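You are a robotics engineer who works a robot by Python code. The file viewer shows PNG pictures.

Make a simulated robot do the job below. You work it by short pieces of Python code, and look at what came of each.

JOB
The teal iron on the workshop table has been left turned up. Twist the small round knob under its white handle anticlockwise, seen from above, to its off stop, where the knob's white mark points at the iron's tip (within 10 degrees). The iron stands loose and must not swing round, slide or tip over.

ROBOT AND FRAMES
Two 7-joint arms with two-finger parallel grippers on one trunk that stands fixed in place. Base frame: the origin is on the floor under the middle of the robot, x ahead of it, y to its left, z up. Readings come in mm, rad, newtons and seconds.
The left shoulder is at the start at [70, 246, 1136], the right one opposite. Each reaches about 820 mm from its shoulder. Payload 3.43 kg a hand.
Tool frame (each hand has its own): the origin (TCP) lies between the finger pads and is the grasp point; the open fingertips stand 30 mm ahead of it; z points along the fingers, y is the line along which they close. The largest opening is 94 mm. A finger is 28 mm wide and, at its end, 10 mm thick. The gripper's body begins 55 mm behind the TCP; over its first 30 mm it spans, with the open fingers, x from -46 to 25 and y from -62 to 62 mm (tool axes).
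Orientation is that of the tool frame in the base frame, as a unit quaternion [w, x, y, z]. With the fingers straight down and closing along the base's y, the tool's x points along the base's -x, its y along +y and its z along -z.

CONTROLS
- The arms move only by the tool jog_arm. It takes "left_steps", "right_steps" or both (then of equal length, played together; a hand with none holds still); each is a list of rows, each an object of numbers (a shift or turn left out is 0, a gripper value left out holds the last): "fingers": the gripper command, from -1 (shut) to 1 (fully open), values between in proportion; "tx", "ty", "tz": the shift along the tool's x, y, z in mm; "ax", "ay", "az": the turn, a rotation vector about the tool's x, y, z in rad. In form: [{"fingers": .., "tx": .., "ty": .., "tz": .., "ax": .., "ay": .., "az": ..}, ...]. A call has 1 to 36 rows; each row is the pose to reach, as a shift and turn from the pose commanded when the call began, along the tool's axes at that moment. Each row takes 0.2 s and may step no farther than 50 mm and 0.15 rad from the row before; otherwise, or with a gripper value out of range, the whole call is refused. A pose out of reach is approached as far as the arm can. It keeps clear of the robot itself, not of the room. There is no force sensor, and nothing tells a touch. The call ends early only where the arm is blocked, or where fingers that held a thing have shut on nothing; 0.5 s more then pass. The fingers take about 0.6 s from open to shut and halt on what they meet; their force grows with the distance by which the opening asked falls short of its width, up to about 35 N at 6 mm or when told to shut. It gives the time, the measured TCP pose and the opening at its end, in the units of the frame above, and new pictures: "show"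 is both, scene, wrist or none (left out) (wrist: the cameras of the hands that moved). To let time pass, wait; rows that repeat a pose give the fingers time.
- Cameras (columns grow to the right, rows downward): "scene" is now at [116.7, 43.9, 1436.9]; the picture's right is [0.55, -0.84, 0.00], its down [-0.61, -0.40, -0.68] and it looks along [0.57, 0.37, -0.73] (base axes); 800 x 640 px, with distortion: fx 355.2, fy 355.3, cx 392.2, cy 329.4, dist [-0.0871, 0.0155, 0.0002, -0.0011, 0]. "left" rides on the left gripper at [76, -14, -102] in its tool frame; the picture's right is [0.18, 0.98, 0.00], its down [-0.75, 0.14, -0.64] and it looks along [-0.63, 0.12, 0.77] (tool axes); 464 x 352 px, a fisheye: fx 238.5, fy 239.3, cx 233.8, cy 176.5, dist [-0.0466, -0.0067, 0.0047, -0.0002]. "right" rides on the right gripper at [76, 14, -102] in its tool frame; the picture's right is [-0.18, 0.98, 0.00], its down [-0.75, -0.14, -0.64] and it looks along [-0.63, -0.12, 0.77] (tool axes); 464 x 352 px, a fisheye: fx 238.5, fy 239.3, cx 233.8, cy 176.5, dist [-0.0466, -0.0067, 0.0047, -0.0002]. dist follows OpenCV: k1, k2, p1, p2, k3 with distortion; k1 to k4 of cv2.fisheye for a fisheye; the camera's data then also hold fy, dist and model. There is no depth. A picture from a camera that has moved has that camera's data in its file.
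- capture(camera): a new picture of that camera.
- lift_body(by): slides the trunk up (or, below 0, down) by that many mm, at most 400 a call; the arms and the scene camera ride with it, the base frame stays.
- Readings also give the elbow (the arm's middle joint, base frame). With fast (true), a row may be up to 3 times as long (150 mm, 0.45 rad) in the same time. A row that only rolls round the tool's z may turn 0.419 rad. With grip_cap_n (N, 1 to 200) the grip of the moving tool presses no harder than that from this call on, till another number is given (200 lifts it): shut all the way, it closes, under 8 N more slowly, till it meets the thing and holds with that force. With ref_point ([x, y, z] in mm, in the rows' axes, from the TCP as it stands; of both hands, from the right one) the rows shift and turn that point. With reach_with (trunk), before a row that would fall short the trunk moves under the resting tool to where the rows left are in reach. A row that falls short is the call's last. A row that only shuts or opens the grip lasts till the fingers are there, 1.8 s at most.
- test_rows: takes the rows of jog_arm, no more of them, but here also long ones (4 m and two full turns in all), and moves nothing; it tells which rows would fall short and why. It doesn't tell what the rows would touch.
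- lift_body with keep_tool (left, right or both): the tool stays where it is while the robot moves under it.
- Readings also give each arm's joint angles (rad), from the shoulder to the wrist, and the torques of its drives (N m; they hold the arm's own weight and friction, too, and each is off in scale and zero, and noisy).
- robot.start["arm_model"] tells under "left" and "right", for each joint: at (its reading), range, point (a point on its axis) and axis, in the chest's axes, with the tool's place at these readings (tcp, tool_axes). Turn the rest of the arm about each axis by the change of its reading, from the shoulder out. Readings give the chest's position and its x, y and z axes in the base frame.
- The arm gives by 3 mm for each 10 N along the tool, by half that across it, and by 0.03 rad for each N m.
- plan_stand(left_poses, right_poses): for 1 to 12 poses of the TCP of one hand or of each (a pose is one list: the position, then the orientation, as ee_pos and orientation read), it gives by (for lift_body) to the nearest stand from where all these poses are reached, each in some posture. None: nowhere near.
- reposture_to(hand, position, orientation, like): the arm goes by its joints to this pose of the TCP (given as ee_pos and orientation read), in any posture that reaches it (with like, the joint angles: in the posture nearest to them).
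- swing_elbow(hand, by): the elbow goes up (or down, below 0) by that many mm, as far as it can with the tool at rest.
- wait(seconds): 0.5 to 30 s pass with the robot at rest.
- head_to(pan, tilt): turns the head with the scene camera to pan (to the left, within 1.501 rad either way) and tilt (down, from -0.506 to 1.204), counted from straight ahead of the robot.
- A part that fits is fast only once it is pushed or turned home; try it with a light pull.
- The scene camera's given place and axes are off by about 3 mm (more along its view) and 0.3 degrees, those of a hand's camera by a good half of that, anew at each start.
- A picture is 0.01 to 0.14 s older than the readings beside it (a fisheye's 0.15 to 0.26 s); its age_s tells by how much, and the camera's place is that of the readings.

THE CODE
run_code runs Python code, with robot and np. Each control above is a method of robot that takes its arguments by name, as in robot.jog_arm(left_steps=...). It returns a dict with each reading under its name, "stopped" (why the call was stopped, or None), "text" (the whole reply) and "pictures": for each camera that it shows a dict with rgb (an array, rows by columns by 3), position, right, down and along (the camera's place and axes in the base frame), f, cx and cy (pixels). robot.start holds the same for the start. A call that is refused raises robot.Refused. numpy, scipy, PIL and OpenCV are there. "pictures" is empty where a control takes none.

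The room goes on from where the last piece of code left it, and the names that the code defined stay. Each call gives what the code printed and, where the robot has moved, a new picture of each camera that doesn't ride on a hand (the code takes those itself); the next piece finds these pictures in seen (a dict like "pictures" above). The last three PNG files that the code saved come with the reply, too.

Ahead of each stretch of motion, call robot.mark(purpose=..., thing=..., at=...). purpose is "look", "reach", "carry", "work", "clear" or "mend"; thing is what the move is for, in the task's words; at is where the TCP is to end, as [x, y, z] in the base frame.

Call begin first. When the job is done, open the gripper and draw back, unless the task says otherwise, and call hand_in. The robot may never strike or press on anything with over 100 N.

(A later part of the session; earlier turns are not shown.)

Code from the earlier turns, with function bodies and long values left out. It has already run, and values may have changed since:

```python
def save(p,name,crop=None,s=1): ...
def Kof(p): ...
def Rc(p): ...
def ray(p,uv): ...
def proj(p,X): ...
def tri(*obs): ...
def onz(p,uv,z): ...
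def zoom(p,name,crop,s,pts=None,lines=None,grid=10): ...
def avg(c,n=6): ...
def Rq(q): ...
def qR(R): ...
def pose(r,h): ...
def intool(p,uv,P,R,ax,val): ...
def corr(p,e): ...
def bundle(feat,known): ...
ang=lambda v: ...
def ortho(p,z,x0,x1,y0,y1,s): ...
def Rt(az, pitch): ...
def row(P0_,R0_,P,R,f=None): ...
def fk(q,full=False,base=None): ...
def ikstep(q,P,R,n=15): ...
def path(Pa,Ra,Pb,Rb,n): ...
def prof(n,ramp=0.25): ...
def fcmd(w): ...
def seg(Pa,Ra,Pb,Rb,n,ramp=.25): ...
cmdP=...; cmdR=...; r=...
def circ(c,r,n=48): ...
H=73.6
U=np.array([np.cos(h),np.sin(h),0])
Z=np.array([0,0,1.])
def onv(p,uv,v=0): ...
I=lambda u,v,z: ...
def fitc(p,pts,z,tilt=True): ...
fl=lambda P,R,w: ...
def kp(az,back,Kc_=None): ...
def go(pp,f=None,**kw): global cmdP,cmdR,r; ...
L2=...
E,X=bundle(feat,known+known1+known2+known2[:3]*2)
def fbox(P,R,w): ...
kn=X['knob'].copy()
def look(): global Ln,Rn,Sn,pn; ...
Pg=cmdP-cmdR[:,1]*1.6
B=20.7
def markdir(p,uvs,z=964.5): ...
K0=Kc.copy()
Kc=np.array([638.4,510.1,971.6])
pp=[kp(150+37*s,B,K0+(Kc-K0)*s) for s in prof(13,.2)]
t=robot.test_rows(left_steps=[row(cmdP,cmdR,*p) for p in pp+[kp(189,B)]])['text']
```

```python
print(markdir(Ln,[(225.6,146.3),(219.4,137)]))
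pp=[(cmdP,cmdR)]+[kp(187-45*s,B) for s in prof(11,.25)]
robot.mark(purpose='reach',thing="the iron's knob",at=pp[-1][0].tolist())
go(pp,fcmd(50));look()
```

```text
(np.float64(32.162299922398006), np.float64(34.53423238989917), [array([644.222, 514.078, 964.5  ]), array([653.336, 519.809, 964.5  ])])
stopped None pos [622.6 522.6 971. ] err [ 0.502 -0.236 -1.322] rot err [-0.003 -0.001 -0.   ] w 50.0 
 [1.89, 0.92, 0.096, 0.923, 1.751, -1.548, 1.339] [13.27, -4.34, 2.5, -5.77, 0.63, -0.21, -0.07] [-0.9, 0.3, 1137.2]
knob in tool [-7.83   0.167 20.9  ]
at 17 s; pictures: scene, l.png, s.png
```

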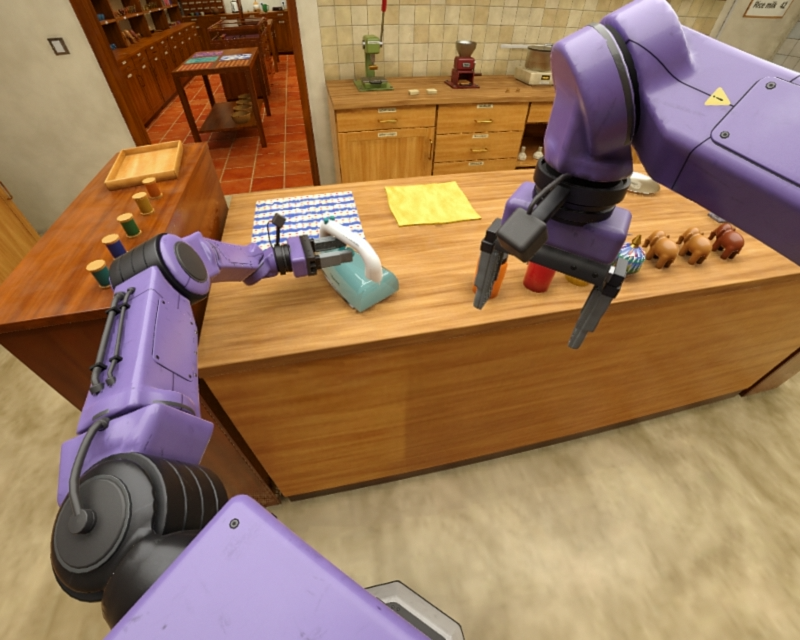

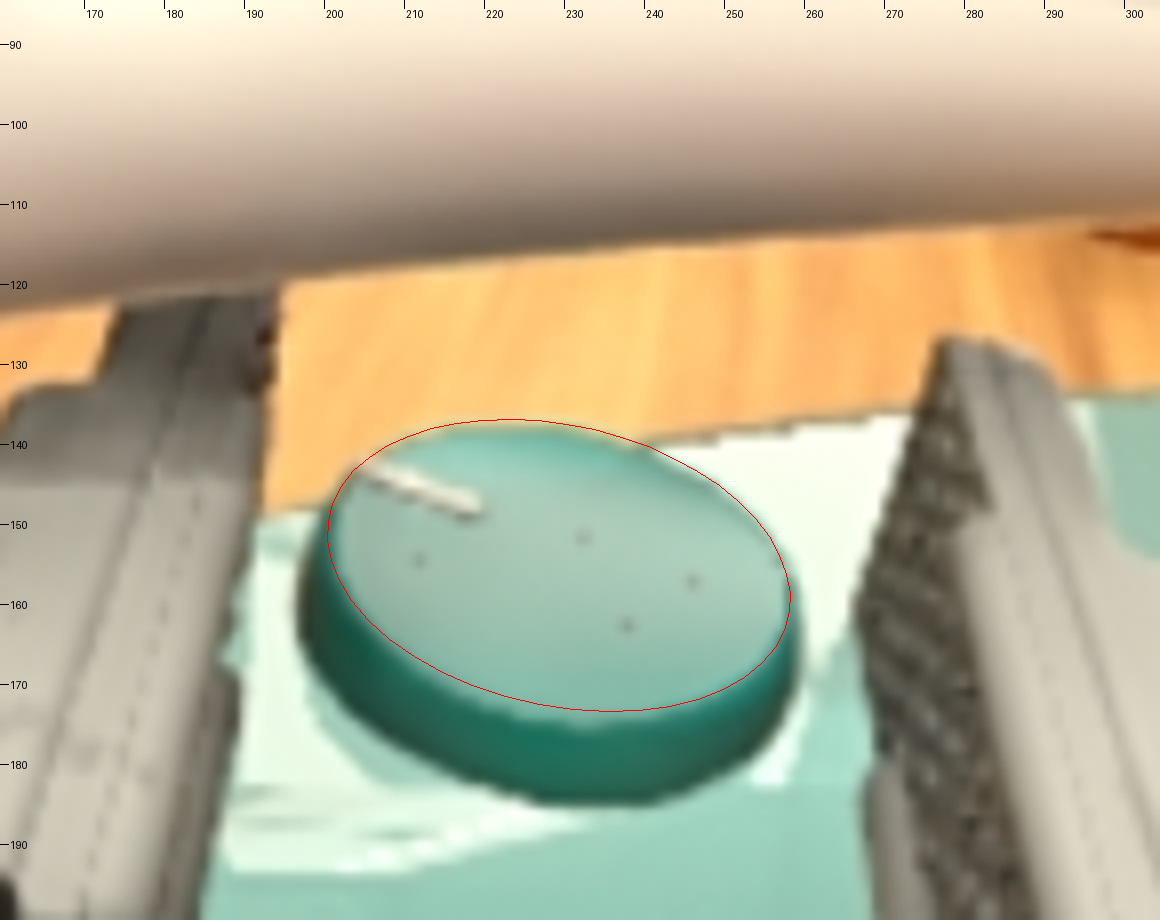

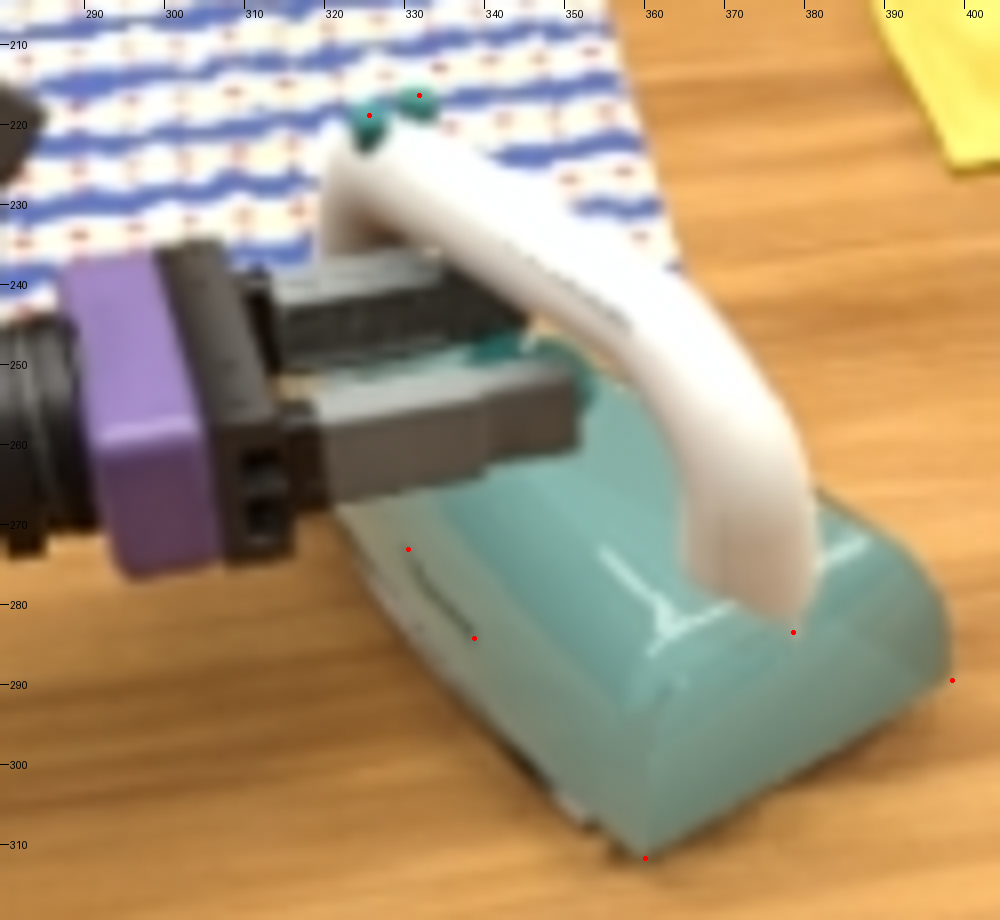

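```python
m=markdir(Ln,[(219,147.8),(204.7,142.7)],963.7);print(m)
rem=H-np.mean([m[0],m[1],31.8]);print('left to turn',rem)
if 38<rem<45:
    pp=[kp(142+(rem+0.3)*s,B) for s in prof(15,.25)]
    robot.mark(purpose='work',thing="the iron's knob",at=pp[-1][0].tolist())
    go([(cmdP,cmdR)],-1,grip_cap_n=6)
    if 38<r['left_gripper_width']<43:
        go(pp)
    look()
```

```text
(np.float64(32.98769707531332), np.float64(32.710257431762535), [array([645.114, 513.799, 963.7  ]), array([653.524, 519.258, 963.7  ])])
left to turn 41.100681830974715
stopped None pos [622.3 522.4 971.1] err [ 0.202 -0.436 -1.222] rot err [-0.004 -0.    -0.002] w 41.2 
 [1.89, 0.922, 0.096, 0.925, 1.751, -1.548, 1.337] [13.14, -3.54, 2.17, -5.33, 0.42, -0.35, -0.1] [-0.8, 0.2, 1137.2]
stopped None pos [618.4 509.4 971.2] err [ 0.651  0.527 -1.122] rot err [-0.007  0.001  0.005] w 40.9 
 [2.353, 0.958, -0.077, 1.662, 2.548, -1.021, 0.187] [10.47, -7.08, 4.0, -2.09, -0.33, -0.48, -0.01] [-0.9, 0.2, 1136.9]
knob in tool [-8.078  0.768 20.574]
at 22 s; pictures: scene, l.png, s.png
```

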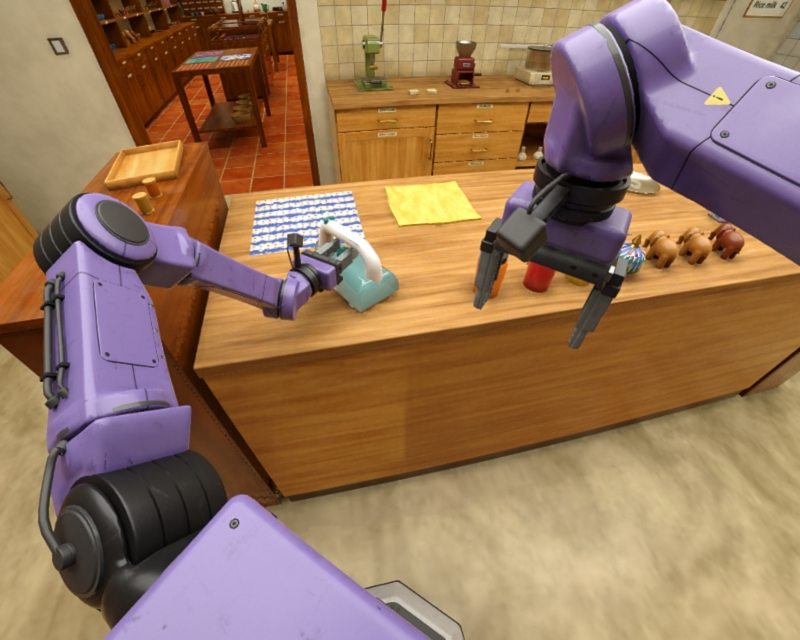

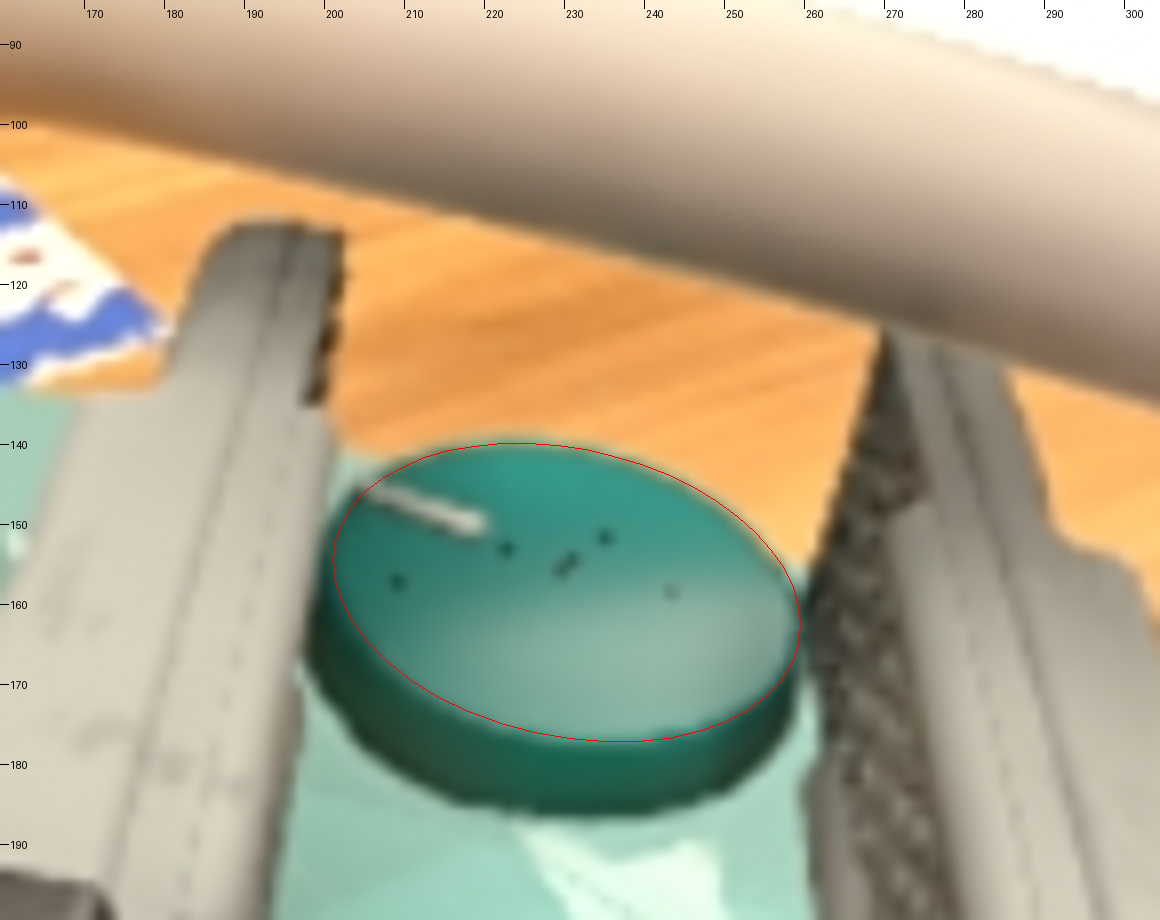

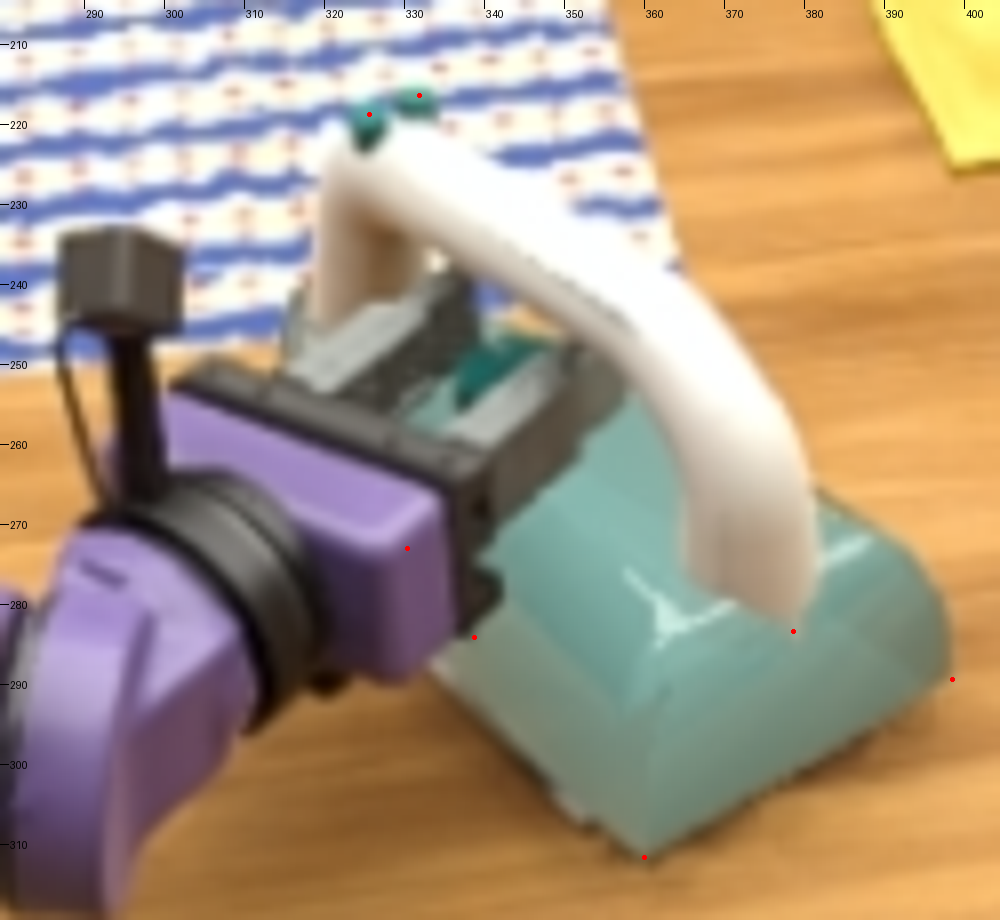

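```python
print(markdir(Ln,[(219.3,150),(204.6,145.2)],963.7),H)
zoom(Ln,'l.png',(60,10,420,260),3,pts=[X['btnL'],X['btnR']],lines=[[kn+Z*1.3+U*u for u in (22,40,60)],[kn+Z*1.3+U*u for u in (3,-20,-50,-80)]],grid=20)
```

```text
(np.float64(76.57616889367245), np.float64(72.56656711520735), [array([641.892, 517.55 , 963.7  ]), array([644.235, 527.365, 963.7  ])]) 73.6
at 22 s; pictures: l.png
```

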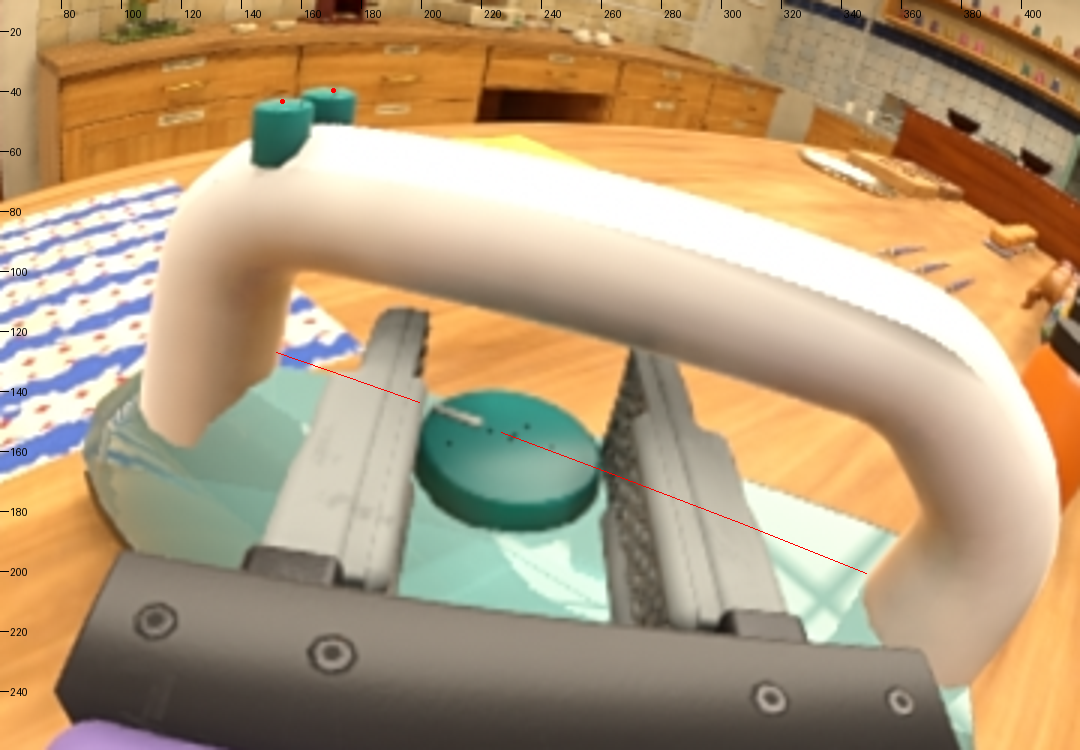

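```python
pp=[(cmdP,cmdR)];fs=[fcmd(54)]
for s in prof(10,.3):
    d=125*s; u=max(0,(d-45)/80)
    pp.append((cmdP-cmdR[:,2]*d+Z*50*u*u,cmdR)); fs.append(fcmd(54) if d<70 else 1)
t=robot.test_rows(left_steps=[row(cmdP,cmdR,*p) for p in pp])['text'];print(t)
if 'short' not in t:
    robot.mark(purpose='clear',thing="the iron's knob",at=pp[-1][0].tolist())
    go(pp,fs);look()
    zoom(Ln,'l.png',(130,50,350,210),5,pts=[X[n] for n in ('btnL','btnR','logo0','logo1','heelL')],lines=[[kn+Z*1.3+U*u for u in (22,40,60)],[kn+Z*1.3+U*u for u in (3,-20,-50,-80)]],grid=20)
```

```text
every row is in reach
stopped None pos [ 493.8  500.5 1027.4] err [ 0.755 -0.963  0.715] rot err [ 0.004 -0.     0.002] w 93.7 
 [2.883, 0.728, -0.684, 2.149, 2.597, -1.276, 0.358] [8.27, -10.32, 2.3, -3.51, -0.08, -0.98, 0.0] [-0.4, 0.9, 1135.4]
knob in tool [-59.807   0.16  147.396]
at 25 s; pictures: scene, s.png, l.png
```

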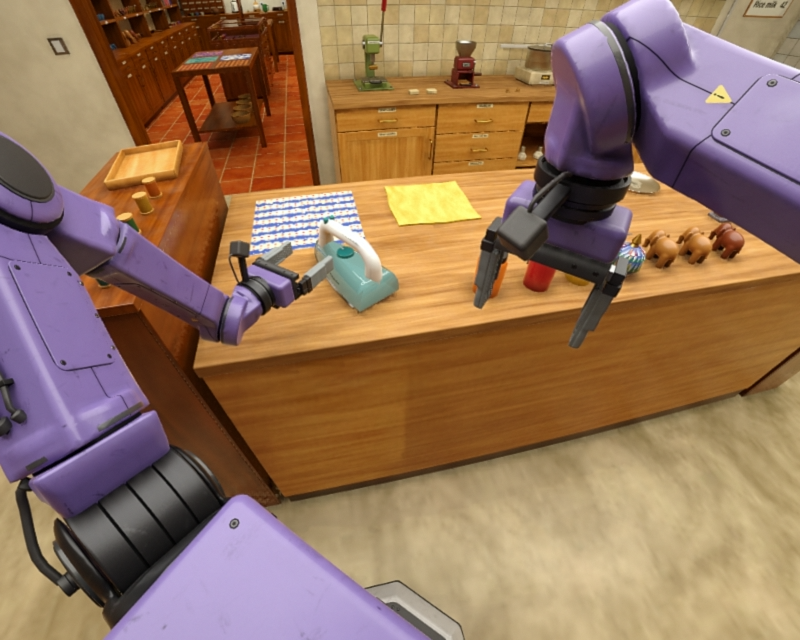

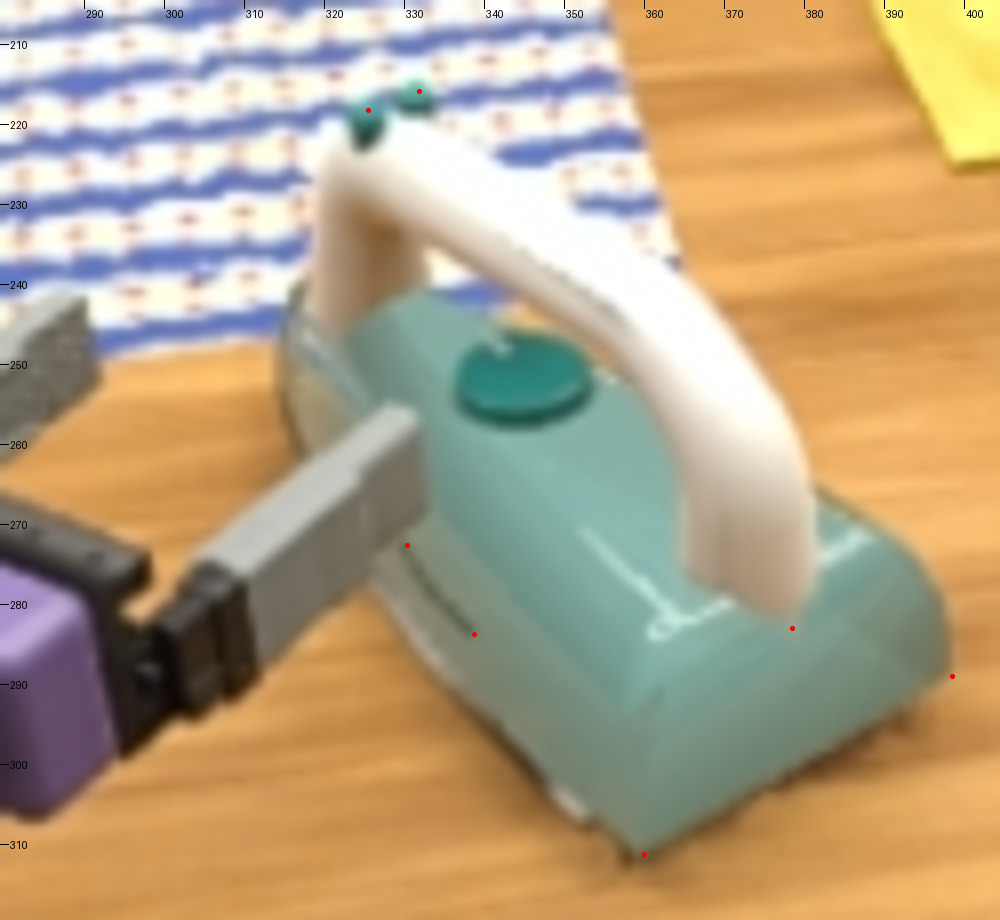

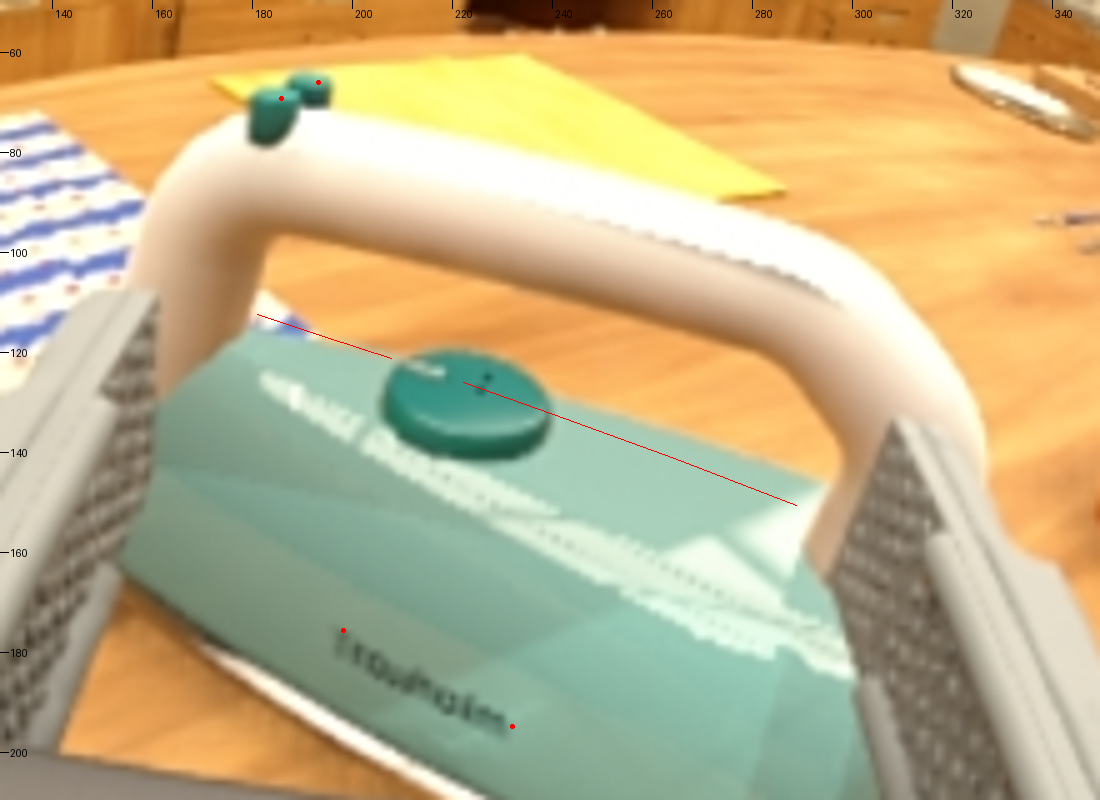

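Request:
hand_in()

```text
Handed in.
```

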